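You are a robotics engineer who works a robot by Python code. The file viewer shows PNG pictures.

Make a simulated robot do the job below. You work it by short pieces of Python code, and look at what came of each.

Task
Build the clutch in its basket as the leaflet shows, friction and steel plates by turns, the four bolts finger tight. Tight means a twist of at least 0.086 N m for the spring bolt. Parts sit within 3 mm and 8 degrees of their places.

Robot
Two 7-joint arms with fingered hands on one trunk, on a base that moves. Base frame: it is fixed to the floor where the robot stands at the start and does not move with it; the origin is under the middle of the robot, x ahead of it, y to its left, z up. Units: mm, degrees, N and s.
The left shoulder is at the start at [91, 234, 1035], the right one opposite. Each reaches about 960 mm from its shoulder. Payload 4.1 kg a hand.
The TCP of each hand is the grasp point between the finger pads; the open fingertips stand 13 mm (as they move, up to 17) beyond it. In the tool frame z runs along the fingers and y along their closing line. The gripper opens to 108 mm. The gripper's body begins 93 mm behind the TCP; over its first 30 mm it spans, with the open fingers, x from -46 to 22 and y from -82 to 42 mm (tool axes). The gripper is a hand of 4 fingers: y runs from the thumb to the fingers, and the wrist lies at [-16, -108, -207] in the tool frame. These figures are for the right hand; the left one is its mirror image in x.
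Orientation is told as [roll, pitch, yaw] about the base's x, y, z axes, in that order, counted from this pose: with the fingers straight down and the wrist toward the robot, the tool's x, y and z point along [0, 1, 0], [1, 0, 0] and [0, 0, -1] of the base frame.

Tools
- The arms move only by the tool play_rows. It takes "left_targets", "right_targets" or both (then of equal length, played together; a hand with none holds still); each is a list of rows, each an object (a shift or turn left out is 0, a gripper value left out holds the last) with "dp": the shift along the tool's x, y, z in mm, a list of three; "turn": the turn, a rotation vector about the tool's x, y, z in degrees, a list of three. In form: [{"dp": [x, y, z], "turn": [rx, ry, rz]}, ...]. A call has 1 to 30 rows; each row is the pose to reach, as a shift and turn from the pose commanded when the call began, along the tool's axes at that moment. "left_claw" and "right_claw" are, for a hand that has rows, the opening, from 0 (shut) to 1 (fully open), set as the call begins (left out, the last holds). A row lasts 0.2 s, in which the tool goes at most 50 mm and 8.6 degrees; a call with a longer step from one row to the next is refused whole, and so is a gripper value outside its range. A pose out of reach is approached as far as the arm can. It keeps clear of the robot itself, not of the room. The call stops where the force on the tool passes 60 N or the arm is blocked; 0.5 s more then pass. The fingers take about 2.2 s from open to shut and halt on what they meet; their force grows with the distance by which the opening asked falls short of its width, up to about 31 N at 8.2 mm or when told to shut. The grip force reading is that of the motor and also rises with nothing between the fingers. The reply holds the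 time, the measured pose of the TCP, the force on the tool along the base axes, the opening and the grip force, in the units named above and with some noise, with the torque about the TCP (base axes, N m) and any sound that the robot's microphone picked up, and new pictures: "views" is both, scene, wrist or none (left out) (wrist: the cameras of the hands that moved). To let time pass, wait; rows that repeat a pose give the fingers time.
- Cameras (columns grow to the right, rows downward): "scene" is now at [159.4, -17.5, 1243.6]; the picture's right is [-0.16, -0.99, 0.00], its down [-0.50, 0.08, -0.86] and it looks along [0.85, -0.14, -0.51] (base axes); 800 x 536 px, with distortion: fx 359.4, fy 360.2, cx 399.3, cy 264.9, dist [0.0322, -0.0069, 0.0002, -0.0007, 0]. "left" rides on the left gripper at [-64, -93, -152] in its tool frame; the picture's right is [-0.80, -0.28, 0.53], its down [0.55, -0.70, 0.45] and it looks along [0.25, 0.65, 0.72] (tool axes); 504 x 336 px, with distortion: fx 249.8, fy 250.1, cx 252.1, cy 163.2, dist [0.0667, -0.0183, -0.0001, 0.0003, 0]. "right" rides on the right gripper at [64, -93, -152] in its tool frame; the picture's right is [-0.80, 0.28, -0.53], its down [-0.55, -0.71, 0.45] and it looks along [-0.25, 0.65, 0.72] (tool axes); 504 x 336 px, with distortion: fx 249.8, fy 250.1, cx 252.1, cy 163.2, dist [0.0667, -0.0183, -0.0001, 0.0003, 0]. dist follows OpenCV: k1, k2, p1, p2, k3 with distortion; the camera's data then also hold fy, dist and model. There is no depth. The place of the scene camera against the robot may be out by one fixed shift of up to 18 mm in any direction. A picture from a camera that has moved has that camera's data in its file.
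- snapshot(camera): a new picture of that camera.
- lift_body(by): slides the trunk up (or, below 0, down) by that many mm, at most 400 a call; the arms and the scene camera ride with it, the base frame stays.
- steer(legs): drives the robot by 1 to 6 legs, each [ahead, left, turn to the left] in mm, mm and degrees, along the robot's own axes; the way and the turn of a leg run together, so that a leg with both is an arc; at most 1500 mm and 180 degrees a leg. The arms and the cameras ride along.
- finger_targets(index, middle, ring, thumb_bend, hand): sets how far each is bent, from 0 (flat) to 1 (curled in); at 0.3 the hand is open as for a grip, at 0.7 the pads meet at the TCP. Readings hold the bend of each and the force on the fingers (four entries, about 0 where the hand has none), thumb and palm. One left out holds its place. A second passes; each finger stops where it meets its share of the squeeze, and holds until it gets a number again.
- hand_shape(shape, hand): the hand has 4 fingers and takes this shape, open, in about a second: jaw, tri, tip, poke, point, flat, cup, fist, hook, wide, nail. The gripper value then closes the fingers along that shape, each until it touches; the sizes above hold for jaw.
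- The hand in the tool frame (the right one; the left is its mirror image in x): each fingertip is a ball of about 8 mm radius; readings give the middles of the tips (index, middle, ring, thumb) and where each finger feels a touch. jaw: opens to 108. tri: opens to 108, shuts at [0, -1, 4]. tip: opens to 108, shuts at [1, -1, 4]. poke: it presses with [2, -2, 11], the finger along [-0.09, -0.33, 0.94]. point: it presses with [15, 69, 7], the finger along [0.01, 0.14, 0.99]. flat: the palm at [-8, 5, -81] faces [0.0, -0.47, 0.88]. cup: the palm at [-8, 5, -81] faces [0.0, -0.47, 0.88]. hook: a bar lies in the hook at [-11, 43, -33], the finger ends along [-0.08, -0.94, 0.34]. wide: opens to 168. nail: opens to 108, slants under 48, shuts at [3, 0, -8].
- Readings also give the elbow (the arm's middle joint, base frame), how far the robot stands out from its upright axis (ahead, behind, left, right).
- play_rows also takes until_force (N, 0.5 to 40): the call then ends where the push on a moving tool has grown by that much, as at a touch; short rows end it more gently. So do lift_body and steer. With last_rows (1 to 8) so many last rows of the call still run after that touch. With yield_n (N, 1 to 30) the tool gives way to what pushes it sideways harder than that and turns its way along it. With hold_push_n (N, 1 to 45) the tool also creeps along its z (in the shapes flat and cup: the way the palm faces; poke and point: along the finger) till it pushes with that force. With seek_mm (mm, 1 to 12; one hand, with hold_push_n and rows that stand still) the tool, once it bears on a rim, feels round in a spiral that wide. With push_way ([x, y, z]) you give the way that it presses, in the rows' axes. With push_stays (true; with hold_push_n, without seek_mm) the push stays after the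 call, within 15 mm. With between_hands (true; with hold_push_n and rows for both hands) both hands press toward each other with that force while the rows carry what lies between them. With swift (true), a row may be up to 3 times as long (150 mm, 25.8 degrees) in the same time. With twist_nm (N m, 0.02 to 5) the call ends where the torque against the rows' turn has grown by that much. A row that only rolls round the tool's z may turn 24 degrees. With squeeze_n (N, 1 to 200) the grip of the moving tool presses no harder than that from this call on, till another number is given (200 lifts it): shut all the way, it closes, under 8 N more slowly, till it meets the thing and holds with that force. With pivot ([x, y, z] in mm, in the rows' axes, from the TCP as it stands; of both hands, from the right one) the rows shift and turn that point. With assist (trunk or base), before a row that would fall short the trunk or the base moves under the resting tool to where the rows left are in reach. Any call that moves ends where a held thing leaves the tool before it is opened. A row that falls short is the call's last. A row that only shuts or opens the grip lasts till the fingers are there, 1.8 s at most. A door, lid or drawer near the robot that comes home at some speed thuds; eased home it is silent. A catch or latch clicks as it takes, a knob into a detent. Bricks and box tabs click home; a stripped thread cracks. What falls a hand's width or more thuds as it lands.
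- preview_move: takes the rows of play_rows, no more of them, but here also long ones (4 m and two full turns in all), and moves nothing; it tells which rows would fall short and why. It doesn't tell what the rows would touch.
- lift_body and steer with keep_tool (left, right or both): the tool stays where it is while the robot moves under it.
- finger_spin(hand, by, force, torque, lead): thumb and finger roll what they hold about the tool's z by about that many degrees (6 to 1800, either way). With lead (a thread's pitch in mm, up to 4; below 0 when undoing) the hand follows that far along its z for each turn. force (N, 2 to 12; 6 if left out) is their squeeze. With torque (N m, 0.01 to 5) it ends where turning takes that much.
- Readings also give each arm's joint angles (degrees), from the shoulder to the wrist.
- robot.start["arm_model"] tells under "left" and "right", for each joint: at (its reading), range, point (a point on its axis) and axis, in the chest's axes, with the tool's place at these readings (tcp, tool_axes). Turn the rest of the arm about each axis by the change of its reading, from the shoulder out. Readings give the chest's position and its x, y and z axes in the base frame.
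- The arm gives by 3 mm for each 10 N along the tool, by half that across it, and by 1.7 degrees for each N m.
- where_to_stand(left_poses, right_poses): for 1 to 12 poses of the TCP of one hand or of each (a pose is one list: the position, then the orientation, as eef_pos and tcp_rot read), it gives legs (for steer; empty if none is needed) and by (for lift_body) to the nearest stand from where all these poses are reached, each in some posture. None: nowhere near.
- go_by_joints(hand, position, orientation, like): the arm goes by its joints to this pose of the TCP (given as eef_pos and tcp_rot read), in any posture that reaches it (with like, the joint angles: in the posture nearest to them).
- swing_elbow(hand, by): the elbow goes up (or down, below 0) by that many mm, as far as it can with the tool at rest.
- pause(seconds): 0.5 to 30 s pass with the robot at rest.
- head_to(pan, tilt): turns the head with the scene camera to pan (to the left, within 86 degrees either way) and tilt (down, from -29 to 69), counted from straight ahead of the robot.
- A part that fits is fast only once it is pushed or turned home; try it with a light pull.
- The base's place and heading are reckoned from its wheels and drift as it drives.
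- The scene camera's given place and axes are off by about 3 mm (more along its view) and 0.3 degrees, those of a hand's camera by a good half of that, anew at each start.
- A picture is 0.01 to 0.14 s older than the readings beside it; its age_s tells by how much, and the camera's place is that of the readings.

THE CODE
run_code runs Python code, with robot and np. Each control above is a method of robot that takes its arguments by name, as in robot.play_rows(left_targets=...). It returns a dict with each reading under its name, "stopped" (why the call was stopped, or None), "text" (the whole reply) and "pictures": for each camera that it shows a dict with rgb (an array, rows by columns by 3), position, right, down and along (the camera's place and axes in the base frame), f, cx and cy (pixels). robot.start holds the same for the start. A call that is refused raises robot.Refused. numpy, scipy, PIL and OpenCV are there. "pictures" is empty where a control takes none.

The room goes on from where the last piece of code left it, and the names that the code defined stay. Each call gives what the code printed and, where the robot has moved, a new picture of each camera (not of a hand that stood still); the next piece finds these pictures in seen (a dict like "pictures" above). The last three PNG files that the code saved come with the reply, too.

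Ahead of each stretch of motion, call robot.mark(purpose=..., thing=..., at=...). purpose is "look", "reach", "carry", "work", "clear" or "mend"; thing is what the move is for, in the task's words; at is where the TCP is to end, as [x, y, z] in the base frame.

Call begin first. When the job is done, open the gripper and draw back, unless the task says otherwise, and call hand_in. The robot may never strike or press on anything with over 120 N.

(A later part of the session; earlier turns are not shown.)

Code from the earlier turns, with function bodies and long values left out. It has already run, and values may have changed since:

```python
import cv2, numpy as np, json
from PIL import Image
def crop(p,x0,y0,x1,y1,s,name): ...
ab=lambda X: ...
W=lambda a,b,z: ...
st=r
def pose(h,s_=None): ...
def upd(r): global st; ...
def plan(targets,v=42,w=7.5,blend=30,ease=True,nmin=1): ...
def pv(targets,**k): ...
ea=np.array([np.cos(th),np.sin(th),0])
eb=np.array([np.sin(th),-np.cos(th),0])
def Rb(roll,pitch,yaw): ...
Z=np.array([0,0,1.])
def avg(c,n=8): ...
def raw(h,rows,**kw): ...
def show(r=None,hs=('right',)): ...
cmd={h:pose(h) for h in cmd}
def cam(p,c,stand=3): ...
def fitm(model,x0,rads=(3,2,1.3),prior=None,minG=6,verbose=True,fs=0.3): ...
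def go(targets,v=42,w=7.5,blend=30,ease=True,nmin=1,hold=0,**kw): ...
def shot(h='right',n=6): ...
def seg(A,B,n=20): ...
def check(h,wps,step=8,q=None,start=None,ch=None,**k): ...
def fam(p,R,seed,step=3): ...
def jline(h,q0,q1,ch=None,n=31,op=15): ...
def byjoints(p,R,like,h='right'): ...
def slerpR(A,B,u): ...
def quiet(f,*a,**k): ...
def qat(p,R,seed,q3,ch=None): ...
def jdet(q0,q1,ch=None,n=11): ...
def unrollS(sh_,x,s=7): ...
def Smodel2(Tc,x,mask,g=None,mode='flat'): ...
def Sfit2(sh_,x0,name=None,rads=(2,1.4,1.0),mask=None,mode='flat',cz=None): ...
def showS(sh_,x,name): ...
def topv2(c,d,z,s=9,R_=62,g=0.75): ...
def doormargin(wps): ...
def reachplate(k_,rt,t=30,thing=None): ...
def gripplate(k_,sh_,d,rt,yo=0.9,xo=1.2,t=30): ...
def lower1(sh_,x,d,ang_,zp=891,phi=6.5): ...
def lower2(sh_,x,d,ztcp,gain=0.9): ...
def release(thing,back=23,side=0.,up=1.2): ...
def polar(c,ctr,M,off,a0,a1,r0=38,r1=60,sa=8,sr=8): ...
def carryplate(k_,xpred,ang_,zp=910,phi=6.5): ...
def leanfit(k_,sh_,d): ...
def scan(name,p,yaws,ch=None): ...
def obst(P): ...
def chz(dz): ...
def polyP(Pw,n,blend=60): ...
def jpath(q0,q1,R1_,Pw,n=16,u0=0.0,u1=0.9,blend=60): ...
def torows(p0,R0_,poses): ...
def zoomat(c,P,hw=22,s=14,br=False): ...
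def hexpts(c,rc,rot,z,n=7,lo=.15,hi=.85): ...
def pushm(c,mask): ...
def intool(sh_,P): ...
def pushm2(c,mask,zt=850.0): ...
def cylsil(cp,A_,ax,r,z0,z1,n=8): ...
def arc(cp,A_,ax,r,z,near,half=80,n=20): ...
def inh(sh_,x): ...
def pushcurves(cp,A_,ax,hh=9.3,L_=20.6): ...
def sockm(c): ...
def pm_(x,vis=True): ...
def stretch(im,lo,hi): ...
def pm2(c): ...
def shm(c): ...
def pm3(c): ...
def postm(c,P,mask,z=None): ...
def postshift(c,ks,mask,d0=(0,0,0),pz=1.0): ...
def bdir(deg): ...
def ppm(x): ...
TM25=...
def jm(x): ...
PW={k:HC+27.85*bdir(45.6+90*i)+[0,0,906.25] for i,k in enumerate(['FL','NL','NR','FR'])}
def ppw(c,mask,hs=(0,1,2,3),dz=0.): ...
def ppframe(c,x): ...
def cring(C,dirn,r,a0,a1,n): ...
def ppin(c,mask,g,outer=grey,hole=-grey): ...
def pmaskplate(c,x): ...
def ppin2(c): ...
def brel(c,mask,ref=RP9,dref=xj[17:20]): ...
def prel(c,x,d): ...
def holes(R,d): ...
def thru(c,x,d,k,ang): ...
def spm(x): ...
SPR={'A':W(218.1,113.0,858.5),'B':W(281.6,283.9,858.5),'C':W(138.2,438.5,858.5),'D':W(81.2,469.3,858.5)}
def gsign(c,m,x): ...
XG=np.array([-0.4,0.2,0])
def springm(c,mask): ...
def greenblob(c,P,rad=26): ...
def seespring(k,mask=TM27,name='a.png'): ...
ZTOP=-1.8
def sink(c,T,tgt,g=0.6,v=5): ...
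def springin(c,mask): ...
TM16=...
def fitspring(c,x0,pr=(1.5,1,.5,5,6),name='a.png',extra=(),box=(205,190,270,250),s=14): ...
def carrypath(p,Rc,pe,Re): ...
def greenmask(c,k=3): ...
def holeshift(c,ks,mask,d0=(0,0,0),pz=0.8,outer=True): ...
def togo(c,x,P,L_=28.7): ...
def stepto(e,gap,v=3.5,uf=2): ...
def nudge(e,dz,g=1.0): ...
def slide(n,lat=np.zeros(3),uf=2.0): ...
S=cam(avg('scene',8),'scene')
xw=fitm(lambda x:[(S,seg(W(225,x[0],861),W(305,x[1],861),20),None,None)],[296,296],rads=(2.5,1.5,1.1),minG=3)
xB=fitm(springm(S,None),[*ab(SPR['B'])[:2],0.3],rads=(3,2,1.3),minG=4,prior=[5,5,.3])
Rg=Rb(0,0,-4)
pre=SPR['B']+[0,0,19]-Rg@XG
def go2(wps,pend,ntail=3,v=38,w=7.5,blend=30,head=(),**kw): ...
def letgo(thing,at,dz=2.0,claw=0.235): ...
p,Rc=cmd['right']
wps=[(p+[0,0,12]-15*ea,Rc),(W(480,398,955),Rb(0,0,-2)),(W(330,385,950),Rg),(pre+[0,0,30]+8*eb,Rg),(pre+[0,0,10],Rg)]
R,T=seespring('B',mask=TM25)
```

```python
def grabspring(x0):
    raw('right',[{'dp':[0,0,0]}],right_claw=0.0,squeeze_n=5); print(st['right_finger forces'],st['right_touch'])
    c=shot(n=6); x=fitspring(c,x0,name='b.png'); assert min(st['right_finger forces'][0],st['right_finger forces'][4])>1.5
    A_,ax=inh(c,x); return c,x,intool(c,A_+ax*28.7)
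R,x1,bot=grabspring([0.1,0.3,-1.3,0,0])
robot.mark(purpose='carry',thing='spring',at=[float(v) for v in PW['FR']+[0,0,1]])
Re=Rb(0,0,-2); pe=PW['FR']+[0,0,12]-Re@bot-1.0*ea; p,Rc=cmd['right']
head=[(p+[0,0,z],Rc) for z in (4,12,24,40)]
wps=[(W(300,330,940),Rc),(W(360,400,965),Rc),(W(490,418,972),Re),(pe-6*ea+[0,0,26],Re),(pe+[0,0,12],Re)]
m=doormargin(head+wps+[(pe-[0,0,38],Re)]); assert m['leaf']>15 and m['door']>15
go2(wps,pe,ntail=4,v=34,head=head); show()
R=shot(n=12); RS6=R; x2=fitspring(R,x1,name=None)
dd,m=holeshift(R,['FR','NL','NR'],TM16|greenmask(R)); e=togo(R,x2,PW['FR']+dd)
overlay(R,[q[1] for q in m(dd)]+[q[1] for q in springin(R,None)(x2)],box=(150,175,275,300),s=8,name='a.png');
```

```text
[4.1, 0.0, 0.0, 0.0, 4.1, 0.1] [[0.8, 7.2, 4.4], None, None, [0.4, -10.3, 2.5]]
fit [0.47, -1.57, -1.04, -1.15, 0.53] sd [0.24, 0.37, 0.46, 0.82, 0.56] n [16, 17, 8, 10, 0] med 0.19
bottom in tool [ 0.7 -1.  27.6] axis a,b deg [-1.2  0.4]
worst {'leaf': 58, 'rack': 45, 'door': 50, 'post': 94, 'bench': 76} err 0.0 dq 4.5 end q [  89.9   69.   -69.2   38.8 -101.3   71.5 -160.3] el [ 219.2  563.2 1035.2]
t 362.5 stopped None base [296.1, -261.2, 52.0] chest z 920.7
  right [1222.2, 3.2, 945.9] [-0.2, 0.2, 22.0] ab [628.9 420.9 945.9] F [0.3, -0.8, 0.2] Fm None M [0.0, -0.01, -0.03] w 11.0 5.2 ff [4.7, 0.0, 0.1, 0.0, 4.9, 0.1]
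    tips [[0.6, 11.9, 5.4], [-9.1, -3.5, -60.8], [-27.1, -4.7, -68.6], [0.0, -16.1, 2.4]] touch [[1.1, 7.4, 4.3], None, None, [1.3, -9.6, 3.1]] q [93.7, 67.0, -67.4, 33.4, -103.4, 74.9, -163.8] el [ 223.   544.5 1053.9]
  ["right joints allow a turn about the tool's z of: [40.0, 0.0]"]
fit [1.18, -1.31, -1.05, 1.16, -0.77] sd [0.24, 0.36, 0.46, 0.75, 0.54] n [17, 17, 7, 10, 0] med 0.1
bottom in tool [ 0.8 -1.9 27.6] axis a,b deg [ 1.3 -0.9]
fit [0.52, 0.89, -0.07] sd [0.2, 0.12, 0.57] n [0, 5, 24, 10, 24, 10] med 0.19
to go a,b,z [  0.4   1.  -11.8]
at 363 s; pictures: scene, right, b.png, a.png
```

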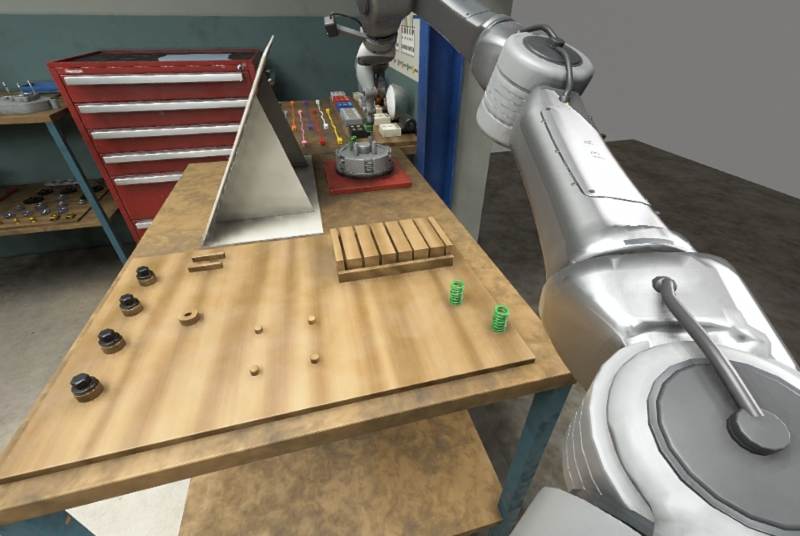

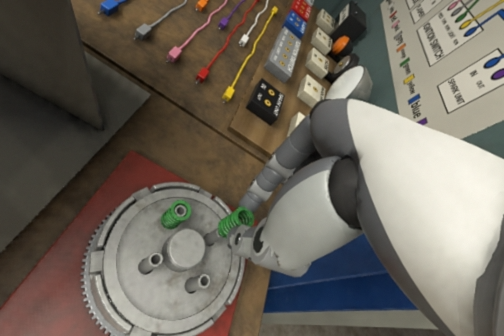

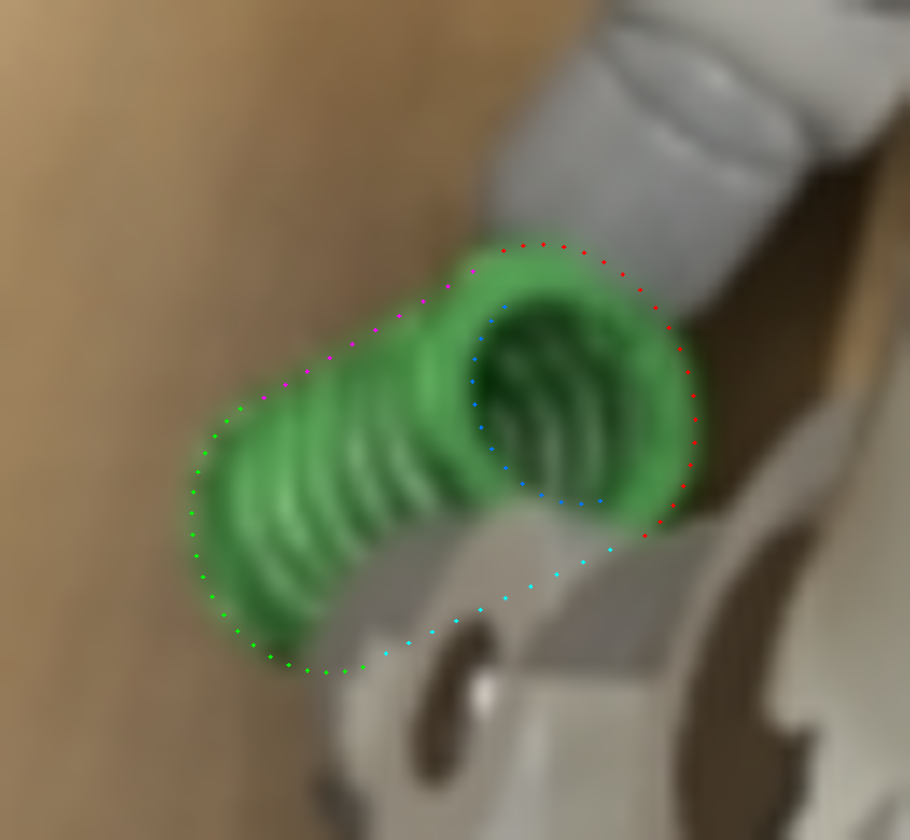

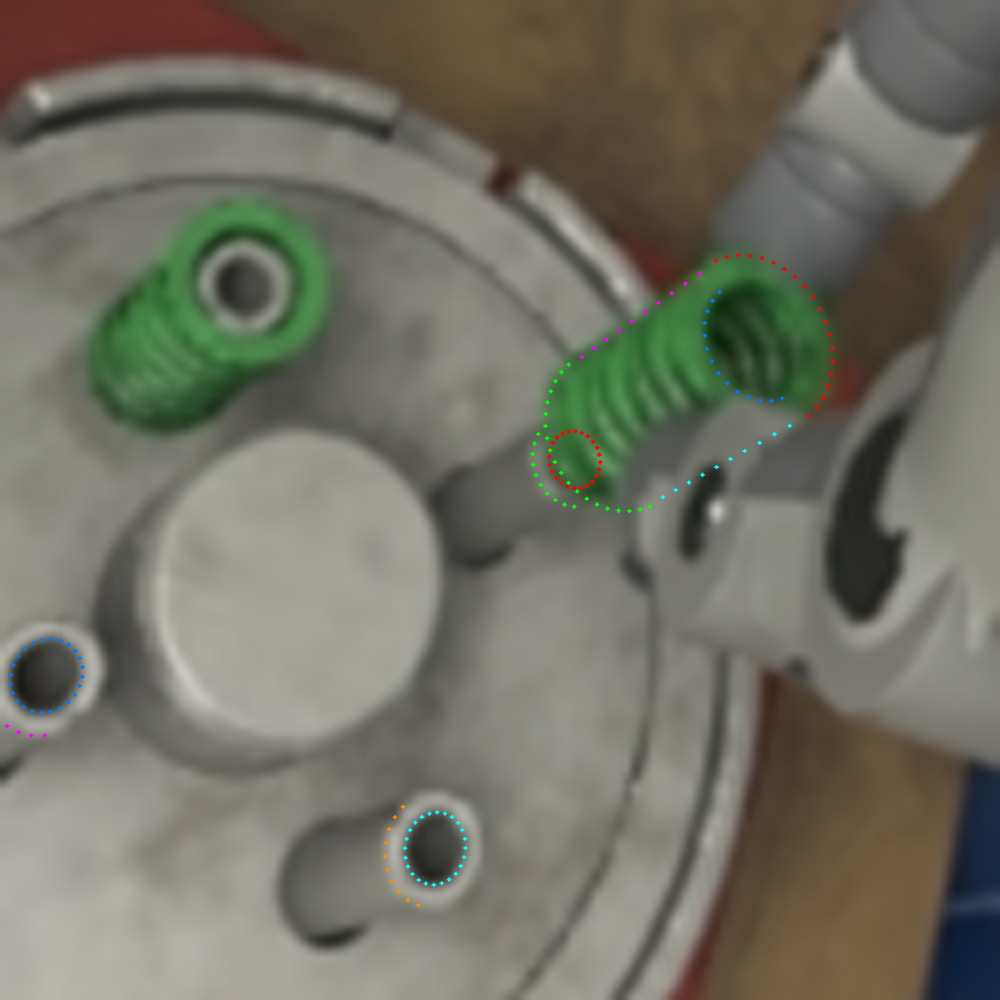

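```python
def refs(c,ks,mask=TM16): 
    return holeshift(c,ks,mask,outer=False)
def putspring(k,ks,x,e,rec):
    stepto(e,2.6,v=3)
    c=shot(n=12); x=fitspring(c,x,name=None); dd,m=refs(c,ks); e=togo(c,x,PW[k]+dd); rec.append(c)
    overlay(c,[q[1] for q in m(dd)]+[q[1] for q in springin(c,None)(x)]+cylsil(c['position'],PW[k]+dd,-Z,4.8,0,26),box=(150,150,320,320),s=6,name='b.png')
    h=np.hypot(e[0],e[1])
    if h>1.6: return c,x,e,False
    slide(-e[2]+26,e*(0.65 if h>0.5 else 0.3))
    c=shot(n=8); x=fitspring(c,x,name=None,pr=(2,1.5,2,10,15)); dd,m=refs(c,ks); e=togo(c,x,PW[k]+dd); rec.append(c)
    overlay(c,[q[1] for q in m(dd)]+[q[1] for q in springin(c,None)(x)],box=(150,150,320,320),s=6,name='a.png'); return c,x,e,e[2]>22
dd,m=refs(R,['FL','NL','NR']); e=togo(R,x2,PW['FR']+dd)
REC=[]; R,x3,e,ok=putspring('FR',['FL','NL','NR'],x2,e,REC); print(ok)
```

```text
fit [0.36, 0.98, 0.32] sd [0.19, 0.09, 0.48] n [24, 24, 24] med 0.1
to go a,b,z [  0.3   0.8 -11.4]
None [-0.2, 0.6, 0.0]
fit [1.15, -1.17, -1.04, 1.84, -0.62] sd [0.23, 0.36, 0.46, 0.76, 0.6] n [17, 17, 8, 10, 0] med 0.1
bottom in tool [ 0.8 -2.1 27.6] axis a,b deg [ 2.  -0.8]
fit [0.53, -0.34, 0.2] sd [0.19, 0.09, 0.46] n [24, 24, 24] med 0.1
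to go a,b,z [ 0.2  0.8 -2.9]
t 366.5 stopped None base [296.1, -261.2, 52.0] chest z 920.7
  right [1223.2, 1.3, 906.9] [-0.2, 0.1, 22.0] ab [629.  423.  906.9] F [-0.3, 0.1, -0.5] Fm None M [0.02, 0.03, -0.01] w 10.9 4.8 ff [5.2, 0.0, 0.0, 0.0, 5.0, 0.0]
    tips [[0.6, 11.9, 5.4], [-9.1, -3.5, -60.8], [-27.1, -4.7, -68.6], [0.0, -16.1, 2.4]] touch [[1.2, 7.4, 5.5], None, None, [1.0, -9.2, 2.7]] q [89.3, 69.0, -67.4, 38.9, -102.7, 72.1, -160.5] el [ 221.8  565.3 1035.1]
  ["right joints allow a turn about the tool's z of: [50.0, 0.0]"]
fit [1.16, -0.71, -0.7, 0.81, -0.11] sd [0.53, 0.8, 1.22, 1.24, 0.93] n [17, 6, 6, 10, 0] med 0.16
bottom in tool [ 1.1 -1.1 28. ] axis a,b deg [ 1.  -0.3]
fit [-0.4, 0.82, -0.27] sd [0.2, 0.09, 0.42] n [24, 24, 24] med 0.2
to go a,b,z [-0.5 -1.4 27.2]
True
at 367 s; pictures: scene, right, b.png, a.png
```

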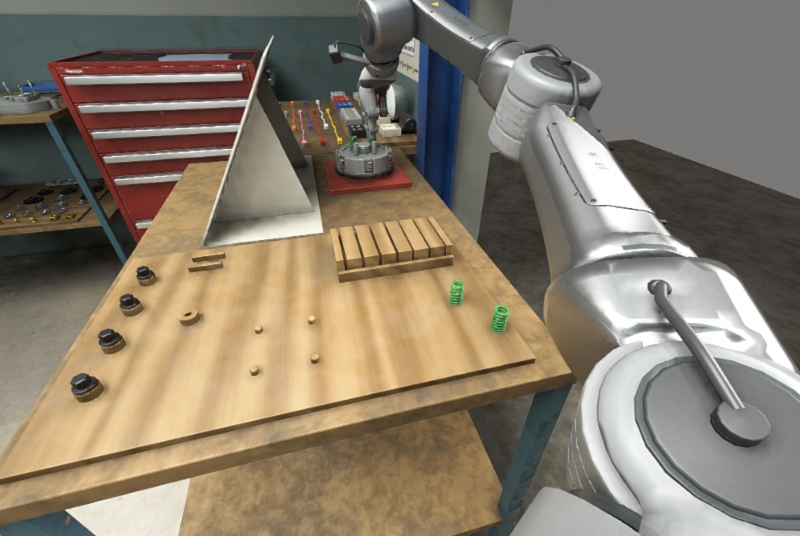

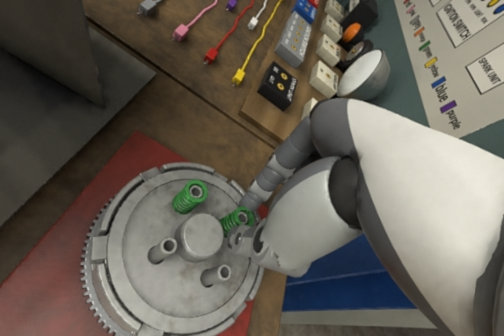

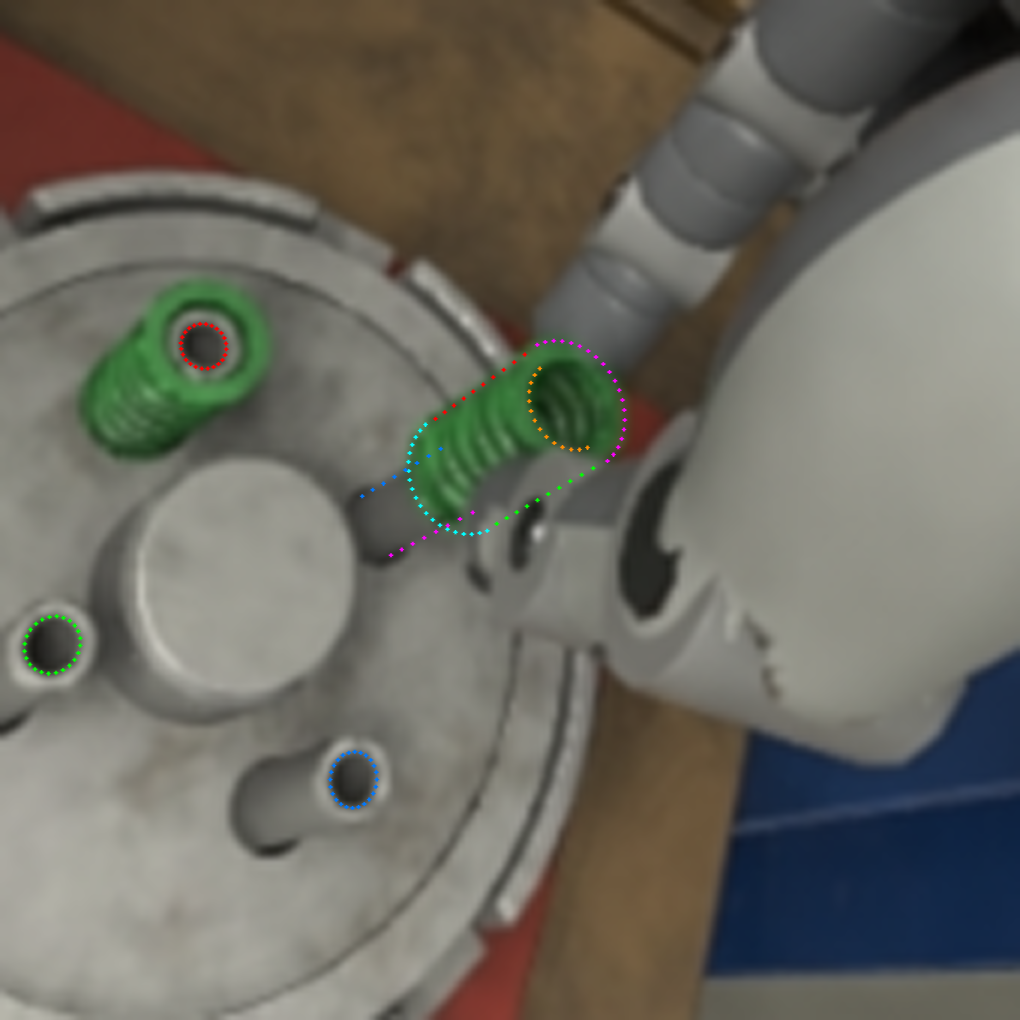

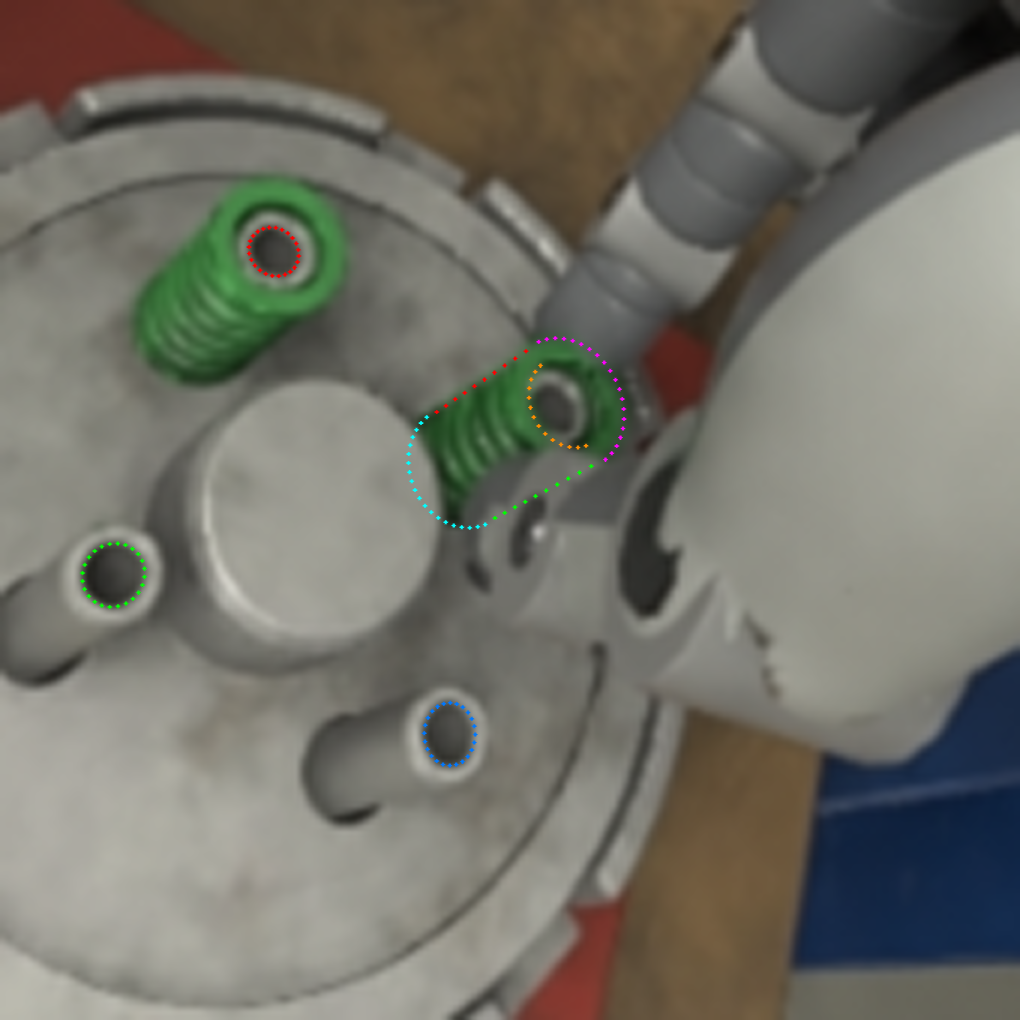

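```python
qn=np.array(st['right_joint angles']); p,Rc=cmd['right']
q0=quiet(check,'right',[(p+[0,0,45]-10*ea,Rc)],step=100)[0]; print(q0)
for yw in (100,120):
    print('sC yaw',yw); F=fam(SPR['C']+[0,0,20],Rb(0,0,yw),[116,118,-116,122,-42,75,104],step=3)
print('NR yaw 40'); F=fam(PW['NR']+[0,0,20],Rb(0,0,40),[107,73,-128,40,-24,61,134],step=4)
print('NL yaw 40'); F=fam(PW['NL']+[0,0,20],Rb(0,0,40),[107,73,-128,40,-24,61,134],step=4)
```

```text
[  94.2   69.1  -68.3   37.2 -102.7   75.9 -161.9]
sC yaw 100
   [ 190.1  146.2 -152.1  118.9  -67.1  103.4  147.9] el [ 67.8 741.1 841.1] {}
   [ 183.3  140.7 -151.4  119.5  -64.1   96.7  144.5] el [ 50.7 764.7 871.1] {}
   [ 171.6  133.6 -147.4  120.6  -59.6   88.2  139.4] el [ 28.1 788.2 915.1] {}
   [ 158.7  128.7 -140.2  121.6  -55.6   81.9  135.1] el [ 11.  800.2 951.6] {}
   [ 145.2  125.7 -130.9  122.6  -52.2   77.5  131.5] el [ -1.2 805.4 979.4] {}
   [ 131.7  123.9 -120.5  123.4  -49.1   74.2  128.5] el [ -10.4  807.2 1001.1] {}
   [ 118.3  123.1 -109.5  124.   -46.3   71.5  125.8] el [ -18.1  807.2 1019.4] {}
   [104.9 122.8 -98.4 124.6 -43.4  69.2 123.1] el [ -25.2  805.9 1036.2] {}
   [ 91.6 123.2 -87.3 125.  -40.3  67.  120.2] el [ -32.3  803.3 1052.9] {}
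   [ 78.3 124.3 -76.5 125.3 -36.9  64.7 116.8] el [ -40.1  799.1 1071.2] {}
   [ 65.1 126.2 -66.3 125.7 -32.7  62.2 112.5] el [ -49.1  792.1 1092.8] {}
   [ 52.3 129.4 -57.5 126.2 -27.3  59.4 106.7] el [ -60.   780.4 1119.5] {}
   [ 40.6 134.1 -51.1 127.1 -20.3  56.6  98.8] el [ -72.2  761.4 1152. ] {}
   [  0.2 171.1 -47.8 134.7  29.4  61.8  41.5] el [ -94.6  529.3 1295.7] {'door': 0}
   [  4.8 165.9 -46.7 133.9  23.6  58.4  48.5] el [ -99.2  569.4 1287.4] {'door': -38}
   [ 25.3 144.3 -46.1 129.4  -5.4  53.4  81.8] el [ -90.8  711.1 1210. ] {'door': 4}
   [ 11.4 158.3 -45.7 132.6  14.2  54.9  59.4] el [-101.1  623.9 1267.6] {'door': -87}
   [ 18.1 151.1 -45.4 131.    4.4  53.3  70.6] el [ -98.   671.  1241.2] {'door': -39}
sC yaw 120
   [ 190.   137.7 -162.7  114.7  -57.3  100.4  126.6] el [ 69.4 756.2 890.5] {}
   [ 183.5  131.8 -161.9  115.5  -54.1   94.6  122.2] el [ 54.9 772.8 924.4] {}
   [ 171.5  125.  -156.6  116.7  -49.6   87.9  116.5] el [ 37.7 786.1 967.8] {}
   [ 158.2  121.  -147.3  117.9  -46.4   83.9  112.6] el [ 27.2 790.6 996.2] {}
   [ 144.8  118.9 -136.4  118.8  -44.    81.5  110. ] el [  20.8  791.8 1014.1] {}
   [ 131.6  117.8 -124.7  119.5  -42.1   79.9  108.1] el [  16.3  791.9 1026.8] {}
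   [ 118.4  117.2 -112.8  120.1  -40.3   78.6  106.5] el [  12.6  791.5 1036.9] {}
   [ 105.3  117.  -100.7  120.5  -38.5   77.4  105. ] el [   9.2  790.6 1046. ] {}
   [ 92.2 117.2 -88.7 120.8 -36.6  76.4 103.5] el [   5.7  789.4 1054.9] {}
   [ 79.1 117.7 -76.7 120.9 -34.6  75.3 101.8] el [   1.7  787.5 1064.6] {}
   [ 65.9 118.7 -65.  120.9 -32.3  74.1  99.6] el [  -3.2  784.6 1076.3] {}
   [ 52.7 120.7 -53.8 120.9 -29.4  72.5  96.5] el [  -9.8  779.5 1092.2] {}
   [ 39.6 124.2 -44.3 121.1 -25.3  70.4  91.6] el [ -19.6  769.6 1116.3] {}
   [ 35.5 125.9 -41.7 121.2 -23.4  69.5  89.3] el [ -23.8  764.3 1126.8] {}
   [ 31.6 127.8 -39.6 121.5 -21.3  68.6  86.7] el [ -28.3  757.8 1138.6] {}
   [ 28.  130.1 -38.1 121.7 -19.   67.7  83.8] el [ -33.1  749.9 1151.4] {}
   [ 24.7 132.5 -37.  122.1 -16.4  66.8  80.6] el [ -38.   740.5 1164.8] {}
   [ 21.7 135.1 -36.3 122.4 -13.7  66.   77.2] el [ -42.7  729.9 1178.3] {'door': 35}
   [ 16.4 140.5 -35.9 123.3  -7.9  64.9  70. ] el [ -51.3  705.3 1204.6] {'door': 1}
NR yaw 40
   [ 122.9   65.2 -169.9   50.5   10.6   51.5  125.6] el [ 178.4  544.9 1146.2] {'door': 36}
   [ 118.6   69.3 -154.9   46.9   -5.1   53.4  132.8] el [ 183.   565.1 1126.8] {'door': 45}
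   [ 112.9   72.3 -138.6   43.8  -19.8   56.4  138.6] el [ 188.5  578.9 1106.1] {}
   [ 106.4   74.1 -121.3   41.2  -33.6   60.1  143.1] el [ 194.5  587.6 1085.3] {}
   [  99.4   74.7 -103.4   39.2  -46.8   64.2  146.5] el [ 200.6  592.  1064.8] {}
   [ 92.5  74.2 -85.2  37.5 -59.8  68.6 148.9] el [ 206.8  592.9 1044.8] {}
   [ 86.2  72.7 -66.9  36.3 -73.   73.2 150.3] el [ 213.   590.6 1025.3] {}
   [ 80.9  70.2 -48.7  35.6 -86.6  78.1 151. ] el [ 219.2  585.1 1006.4] {}
   [  76.7   66.9  -30.9   35.6 -100.9   83.1  150.7] el [225.3 576.3 988.1] {}
   [  73.8   62.9  -13.5   36.3 -115.8   88.2  149.5] el [231.3 564.  970.4] {}
   [  72.1   58.1    3.2   37.9 -131.1   93.3  147.1] el [237.2 547.2 954. ] {}
   [  71.9   52.9   19.1   40.5 -147.    98.2  143.4] el [242.6 524.9 939.8] {'rack': 30, 'bench': 43}
   [  73.    47.3   34.1   43.9 -163.1  102.4  138.3] el [246.9 496.7 930.2] {'rack': 7, 'bench': 34}
   [  75.6   41.6   48.2   47.9 -179.5  105.4  131.6] el [249.4 463.3 928. ] {'rack': 0, 'bench': 31}
NL yaw 40
   [ 123.2   62.1 -169.3   51.7   10.7   49.5  128.5] el [ 181.1  524.4 1150.9] {'door': 44}
   [ 119.    66.3 -154.7   48.    -5.3   51.5  135.9] el [ 186.8  545.2 1131.8] {'door': 48}
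   [ 113.6   69.3 -138.7   44.9  -20.3   54.6  142.1] el [ 193.2  559.8 1111. ] {}
   [ 107.3   71.2 -121.7   42.3  -34.4   58.4  146.8] el [ 199.7  569.1 1089.8] {}
   [ 100.6   71.9 -104.1   40.2  -47.9   62.6  150.3] el [ 206.3  574.1 1068.6] {}
   [ 93.9  71.5 -86.   38.6 -61.1  67.2 152.8] el [ 212.8  575.3 1047.8] {}
   [ 87.7  70.1 -67.8  37.4 -74.5  72.1 154.2] el [ 219.1  573.  1027.3] {}
   [ 82.3  67.6 -49.7  36.8 -88.2  77.1 154.8] el [ 225.3  567.4 1007.3] {}
   [  78.1   64.2  -32.    36.9 -102.4   82.3  154.4] el [231.2 558.2 987.8] {}
   [  75.    60.1  -14.6   37.7 -117.2   87.6  153. ] el [236.8 545.  969.1] {}
   [  73.3   55.2    2.    39.3 -132.5   92.8  150.4] el [241.9 527.1 951.7] {'rack': 41}
   [  72.9   49.8   17.9   41.9 -148.2   97.7  146.5] el [246.1 503.6 937. ] {'rack': 16, 'bench': 40}
   [  73.9   44.    32.9   45.3 -164.2  101.9  141.1] el [248.9 474.1 927.1] {'rack': 0, 'bench': 31}
   [  76.4   38.1   47.    49.3 -180.5  104.8  134.2] el [249.3 439.5 924.9] {'rack': -3, 'bench': 28}
at 367 s; pictures: none, as the robot has not moved
```

```python
RgC=Rb(0,0,105); pC=SPR['C']+[0,0,62]
q1=qat(pC,RgC,[92,121,-86,124,-39,69,116],-78); print(q1)
jline('right',q0,q1,op=22); jdet(q0,q1,n=13)
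sv=cmd['right']; cmd['right']=(p+[0,0,45]-10*ea,Rc)
wps=jpath(q0,q1,RgC,[cmd['right'][0],W(520,415,1000),W(250,420,1000),pC],n=24,u0=0.03,u1=0.95,blend=80)
check('right',wps,step=10,q=q0); print(len(plan({'right':wps},v=44,w=8.4,blend=10)['right']))
cmd['right']=sv
```

```text
[ 89.4 120.9 -78.6 120.8 -36.1  74.3 118.9]
dev 70 sink 0 {'leaf': 80, 'rack': 42, 'door': 39, 'post': 93, 'bench': 72} mid [ 482.   397.1 1000.2]
0.0 [614.5 425.9 955.1] wrist [ 505.7  438.3 1162.1] el [ 215.5  559.7 1055.9] hand 116 arm 75 17 20
0.1 [599.3 407.3 968.9] wrist [ 486.4  450.1 1169.6] el [ 205.3  586.6 1057.8] hand 102 arm 63 17 20
0.2 [581.9 393.6 983.2] wrist [ 465.1  461.5 1174.6] el [ 193.1  612.6 1059.4] hand 90 arm 53 17 20
0.2 [562.  385.9 995.7] wrist [ 442.   472.4 1177.3] el [ 178.9  637.6 1060.6] hand 78 arm 46 17 20
0.3 [ 539.4  384.5 1003.8] wrist [ 417.4  482.8 1177.8] el [ 162.9  661.6 1061.6] hand 69 arm 41 17 20
0.4 [ 513.2  388.7 1005.6] wrist [ 391.3  492.7 1176.4] el [ 145.1  684.2 1062.4] hand 61 arm 39 17 20
0.5 [ 482.   397.1 1000.2] wrist [ 364.1  502.  1173.1] el [ 125.6  705.4 1062.8] hand 54 arm 41 17 20
0.6 [444.2 407.8 988. ] wrist [ 335.7  510.5 1168.4] el [ 104.6  725.1 1063. ] hand 50 arm 46 17 20
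0.7 [398.2 419.  971. ] wrist [ 306.5  518.2 1162.2] el [  82.2  743.2 1062.9] hand 48 arm 52 19 20
0.8 [343.4 428.9 952.1] wrist [ 276.4  525.  1154.9] el [  58.5  759.5 1062.6] hand 49 arm 52 19 20
0.8 [280.3 436.1 935.2] wrist [ 245.7  530.8 1146.5] el [  33.5  773.9 1062. ] hand 51 arm 55 19 20
0.9 [211.  439.5 923.8] wrist [ 214.4  535.5 1137.4] el [   7.6  786.4 1061.1] hand 56 arm 60 19 20
1.0 [138.9 438.6 920.5] wrist [ 182.5  538.9 1127.6] el [ -19.2  796.9 1060. ] hand 63 arm 67 19 20
0 [606.3 422.2 958.4] [  94.2   71.2  -68.4   41.4 -102.3   76.8 -158.1] 0 el [ 210.5  572.8 1057.8] {}
10 [565.4 418.9 977.6] [  91.8   79.9  -65.6   55.5  -97.8   78.9 -132.3] 0 el [ 186.2  626.9 1057.5] {'door': 44}
20 [528.4 417.3 988.6] [  88.7   87.2  -63.3   66.5  -92.2   79.1 -107.7] 0 el [ 160.3  668.8 1054.7] {'door': 27}
30 [490.6 416.3 996.3] [ 85.9  93.8 -61.8  76.4 -85.9  78.2 -83.4] 0 el [ 131.7  702.9 1054.4] {'door': 20}
40 [452.4 416.3 999.6] [ 83.7  99.8 -61.4  85.4 -79.3  76.7 -59.6] 0 el [ 102.   730.  1056.8] {'door': 21}
50 [ 414.3  417.  1000. ] [ 82.6 105.  -61.5  93.4 -73.   75.3 -36.2] 0 el [  74.2  749.7 1060.7] {'door': 25}
60 [ 376.7  417.7 1000. ] [ 82.7 108.9 -61.5  99.8 -67.1  75.  -13.3] 0 el [  51.8  762.7 1064.5] {'door': 26}
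70 [ 339.7  418.3 1000. ] [ 83.3 111.4 -60.9 104.5 -61.5  76.    9.6] 0 el [  36.4  770.3 1067.2] {'door': 25}
80 [303.3 419.3 998.5] [ 83.9 112.9 -59.9 107.7 -56.1  77.5  32.3] 0 el [  27.3  774.4 1068.9] {'door': 24}
90 [268.  421.3 992.3] [ 83.9 113.9 -59.3 110.1 -50.8  78.5  54. ] 0 el [  21.   777.  1069.8] {'door': 26}
100 [234.6 424.2 981.1] [ 82.9 114.9 -59.4 111.9 -45.7  78.7  74.3] 0 el [  14.8  779.7 1070.4] {'door': 28}
110 [203.8 428.  965.6] [ 80.8 116.4 -60.5 113.6 -40.7  77.9  92.4] 0 el [   6.7  782.9 1071.1] {'door': 30}
120 [175.4 432.5 946.6] [ 77.7 118.2 -62.7 115.3 -35.9  76.5 108.4] 0 el [  -3.7  786.5 1072.7] {'door': 40}
127 [138.9 438.6 920.5] [ 75.  123.1 -66.6 121.2 -32.4  72.7 115.3] 0 el [ -33.5  794.4 1078.1] {}
worst {'leaf': 83, 'rack': 107, 'door': 19, 'post': 91, 'bench': 95} err 0.0 dq 3.1 end q [ 75.  123.1 -66.6 121.2 -32.4  72.7 115.3] el [ -33.5  794.4 1078.1]
36
at 367 s; pictures: none, as the robot has not moved
```

```python
p,Rc=cmd['right']
robot.mark(purpose='clear',thing='spring',at=[float(v) for v in p+[0,0,45]-10*ea])
raw('right',[{'dp':[0,0,0]}],right_claw=0.245); print(st['right_finger forces'],st['right_contact_force'])
go({'right':[(p+[0,0,24],Rc),(p+[0,0,45]-10*ea,Rc)]},v=14,blend=8)
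R=shot(n=6); RS7=R; Image.fromarray(crop(R,130,180,270,310,7)).save('b.png')
robot.mark(purpose='reach',thing='spring',at=[float(v) for v in SPR['C']-[0,0,2]])
pC=SPR['C']+[0,0,52]-RgC@XG; q1=qat(pC,RgC,q1,-78)
byjoints(pC,RgC,q1); show()
assert not st['stopped']
go({'right':[(pC-[0,0,24],RgC),(pC-[0,0,31],RgC)]},v=9,blend=0); show()
R,T=seespring('C',mask=TM25)
```

```text
[0.0, 0.1, 0.0, 0.0, 0.0, 0.0] [-0.6, 1.2, -0.3]
t 375.0 stopped None base [296.1, -261.2, 52.0] chest z 922.9
  right [780.9, -213.3, 910.5] [0.0, -0.2, 129.1] ab [137.7 439.2 910.5] F [-0.1, 0.4, 0.0] Fm None M [-0.02, -0.02, -0.03] w 28.5 0.1 ff [0.0, 0.0, 0.0, 0.0, 0.1, 0.0]
    tips [[0.2, 21.1, 4.0], [-8.5, -5.1, -50.9], [-26.8, -7.1, -60.7], [-1.2, -21.7, 3.3]] touch None q [82.1, 122.6, -74.5, 122.3, -34.7, 71.9, 115.8] el [ -28.   797.7 1069.5]
t 376.6 stopped None base [296.1, -261.2, 52.0] chest z 920.9
  right [781.0, -211.3, 879.9] [0.0, -0.2, 129.1] ab [138.6 437.4 879.9] F [-0.4, 0.1, 0.3] Fm None M [0.0, 0.01, -0.01] w 28.5 0.2 ff [0.1, 0.0, 0.1, 0.0, 0.1, 0.0]
    tips [[0.2, 21.1, 4.0], [-8.5, -5.1, -50.9], [-26.8, -7.1, -60.7], [-1.2, -21.7, 3.3]] touch None q [81.5, 122.9, -78.9, 124.4, -36.4, 67.8, 113.2] el [ -29.2  796.8 1066.6]
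  ["right joints allow a turn about the tool's z of: [60.0, -230.0]"]
fit [137.81, 438.52, -0.5] sd [0.16, 0.36, 0.63] n [18, 20, 14, 10, 7] med 0.11
tp [138.2 437.9 879.7] cmd [138.5 438.9 879.5] top in tool [ 0.5 -0.6 21.7]
at 377 s; pictures: scene, right, b.png, a.png
```

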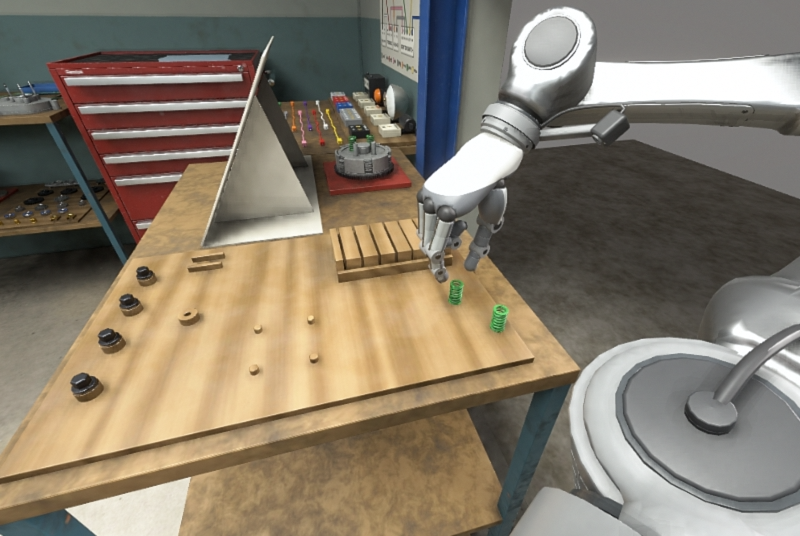

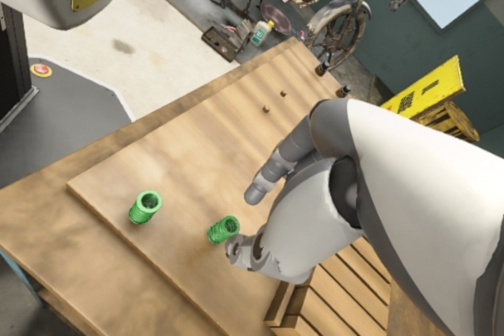

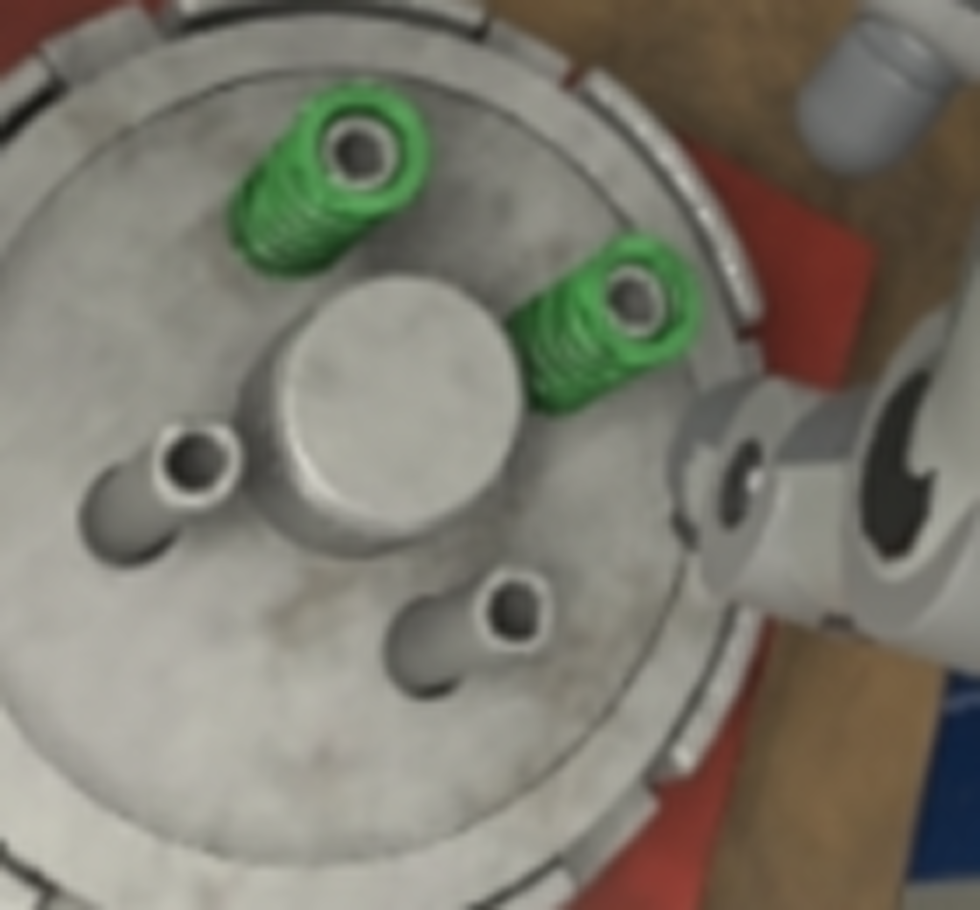

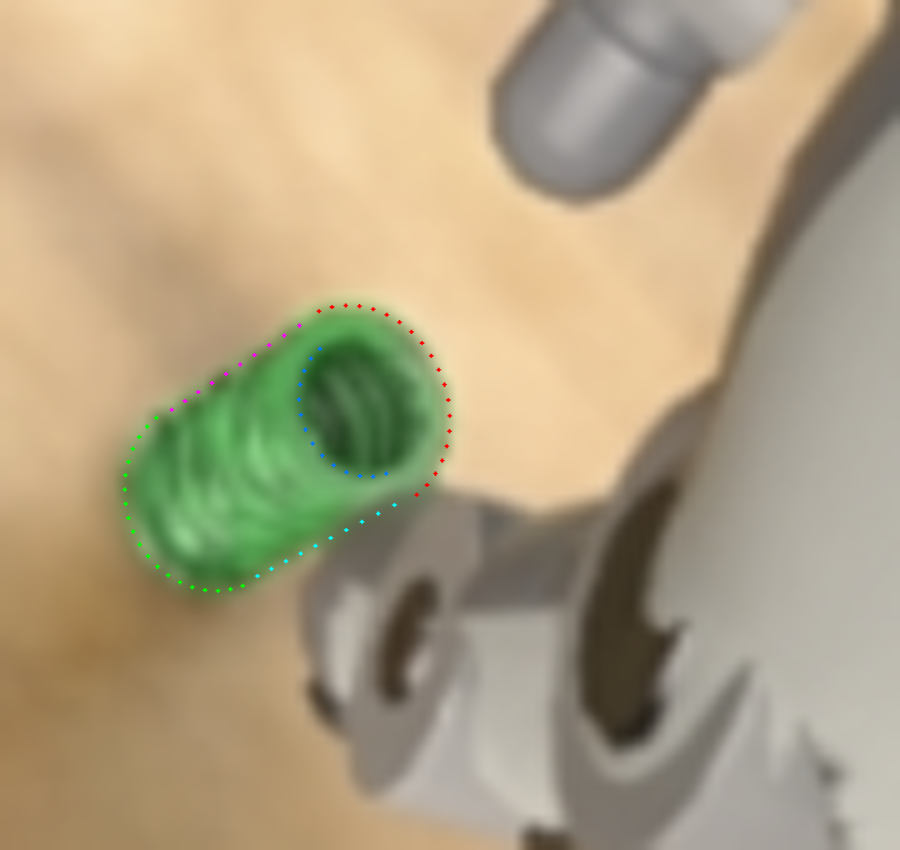

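```python
sink(R,T,[-0.4,0.1,ZTOP+0.2],g=0.8); R,T=seespring('C',mask=TM25)
def carry2(k,bot,yaw=42,gap=15):
    Re=Rb(0,0,yaw); pe=PW[k]+[0,0,gap]-Re@bot; p,Rc=cmd['right']; a_,b_,_=ab(p); be=ab(pe)[1]
    head=[(p+[0,0,z],Rc) for z in (4,12,26)]
    wps=[(W(a_+25,b_-4,925),slerpR(Rc,Re,.1)),(W(300,(b_+be)/2,958),slerpR(Rc,Re,.5)),(W(480,be,972),slerpR(Rc,Re,.9)),(pe-6*ea+[0,0,24],Re),(pe+[0,0,11],Re)]
    return head,wps,pe,Re
head,wps,pe,Re=carry2('NL',np.array([0,0,27]))
check('right',head+wps+[(pe-[0,0,42],Re)],step=10); pv({'right':head+wps+[(pe-[0,0,42],Re)]},v=36);
```

```text
None [0.1, 0.0, 0.1, 0.1, 0.1, 0.0]
fit [137.77, 438.2, -0.52] sd [0.17, 0.43, 0.62] n [20, 16, 12, 10, 5] med 0.28
tp [136.8 438.5 857.9] cmd [137.7 439.5 856.2] top in tool [-1.   0.  -0.1]
0 [137.7 439.5 868. ] [ 80.3 123.1 -79.5 125.2 -36.9  66.5 112.5] 0 el [ -33.1  799.6 1067.2] {}
10 [219.  425.4 938.5] [ 82.4 114.6 -69.6 110.1 -41.4  71.  133. ] 0 el [  18.7  780.7 1065.4] {'door': 47}
20 [333.4 405.5 960.6] [ 85.  102.2 -67.4  92.5 -54.5  72.  151. ] 0 el [  89.8  739.9 1058.5] {'door': 47}
30 [450.  386.9 969.7] [ 90.9  89.  -71.6  71.7 -65.5  72.9 160.2] 0 el [ 152.5  677.4 1058.9] {}
40 [567.8 382.1 969.5] [ 95.3  72.4 -77.6  38.9 -67.2  74.3 152.6] 0 el [ 207.3  579.8 1059.9] {}
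46 [586.8 382.1 906.2] [ 88.7  71.7 -77.1  40.  -65.9  68.1 151.8] 0 el [ 214.9  582.9 1029.9] {}
worst {'leaf': 95, 'rack': 63, 'door': 43, 'post': 76, 'bench': 77} err 0.0 dq 4.1 end q [ 88.7  71.7 -77.1  40.  -65.9  68.1 151.8] el [ 214.9  582.9 1029.9]
18 every row is in reach
right fingertips at the last pose, as now bent (base frame): [[1177.0, 41.0, 902.0], [1174.0, 13.0, 957.0], [1190.0, 4.0, 966.0], [1160.0, 1.0, 903.0]]
at 378 s; pictures: scene, right, a.png
```

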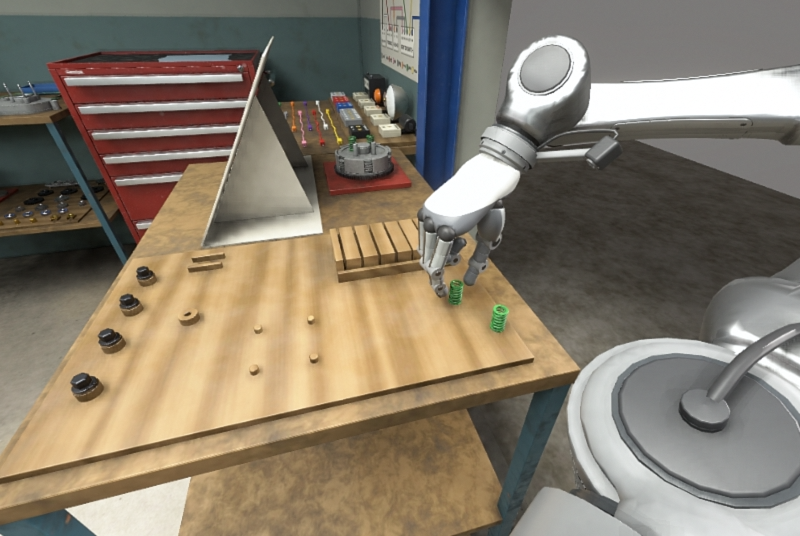

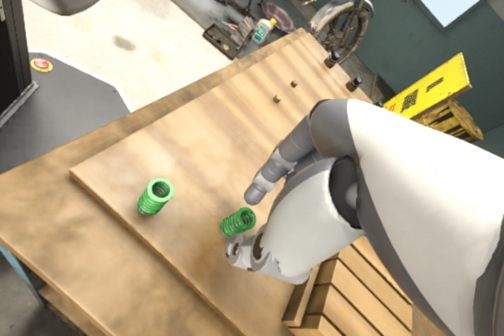

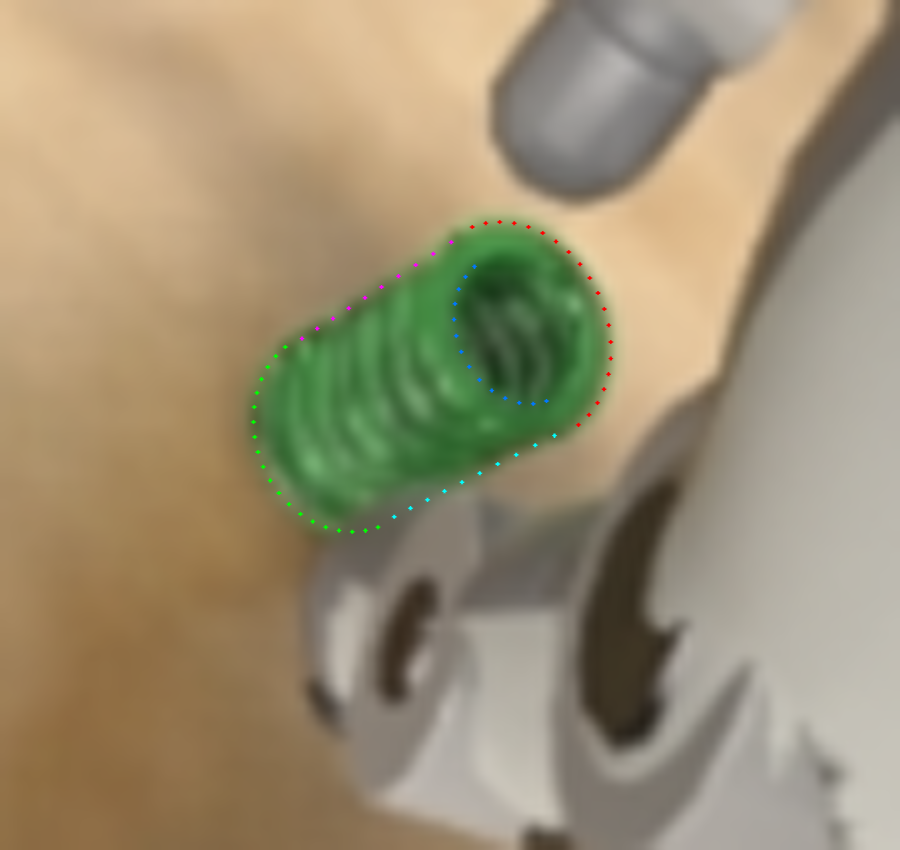

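```python
def carry2(k,bot,yaw=43,gap=15):
    Re=Rb(0,0,yaw); pe=PW[k]+[0,0,gap]-Re@bot; p,Rc=cmd['right']; a_,b_,_=ab(p); be=ab(pe)[1]
    head=[(p+[0,0,z],Rc) for z in (4,12,26)]
    wps=[(W(a_+25,b_-4,925),slerpR(Rc,Re,.08)),(W(300,(b_+be)/2,958),slerpR(Rc,Re,.42)),(W(480,be,972),slerpR(Rc,Re,.8)),(pe-6*ea+[0,0,24],Re),(pe+[0,0,11],Re)]
    return head,wps,pe,Re
R,x1,bot=grabspring([-0.8,-0.2,-0.5,0,0])
robot.mark(purpose='carry',thing='spring',at=[float(v) for v in PW['NL']+[0,0,1]])
head,wps,pe,Re=carry2('NL',bot)
m=doormargin(head+wps+[(pe-[0,0,42],Re)]); assert m['leaf']>15 and m['door']>15
go2(wps,pe,ntail=4,v=34,head=head); show()
R=shot(n=12); RS8=R; x2=fitspring(R,x1,name=None)
overlay(R,[circ(PW[k],3,16) for k in PW]+[q[1] for q in springin(R,None)(x2)],box=(170,170,320,320),s=7,name='a.png');
```

```text
[4.4, 0.0, 0.1, 0.1, 4.3, 0.1] [[1.6, 9.8, 4.2], None, None, [0.5, -8.2, 2.3]]
fit [-0.88, 1.11, -0.73, 0.47, -0.34] sd [0.27, 0.39, 0.46, 0.99, 0.62] n [17, 15, 7, 10, 0] med 0.17
bottom in tool [-1.1  0.9 28. ] axis a,b deg [-0.5 -0.3]
worst {'leaf': 93, 'rack': 62, 'door': 43, 'post': 75, 'bench': 76} err 0.0 dq 3.8 end q [ 87.9  71.5 -75.2  39.7 -66.6  68.9 150.8] el [ 215.5  582.6 1027.3]
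t 384.5 stopped None base [296.1, -261.2, 52.0] chest z 923.8
  right [1165.0, 23.3, 949.0] [-0.1, 0.0, 66.9] ab [584.8 379.2 949. ] F [-0.6, -0.7, 0.2] Fm None M [-0.01, 0.0, -0.02] w 14.1 5.2 ff [3.7, 0.0, 0.1, 0.1, 3.7, 0.0]
    tips [[0.4, 15.0, 4.0], [-8.6, -2.5, -60.8], [-27.0, -5.2, -69.1], [-0.2, -13.5, 3.2]] touch [[1.0, 9.8, 3.6], None, None, [0.6, -6.9, 3.5]] q [92.8, 70.5, -76.5, 35.6, -66.9, 72.9, 149.8] el [ 215.6  568.7 1051.8]
  ["right joints allow a turn about the tool's z of: [10.0, -20.0]"]
fit [-0.88, 1.83, -0.94, 2.55, 0.65] sd [0.24, 0.33, 0.46, 0.75, 0.57] n [17, 15, 12, 10, 0] med 0.12
bottom in tool [-0.6  0.6 27.7] axis a,b deg [ 2.2 -1.4]
at 385 s; pictures: scene, right, b.png, a.png
```

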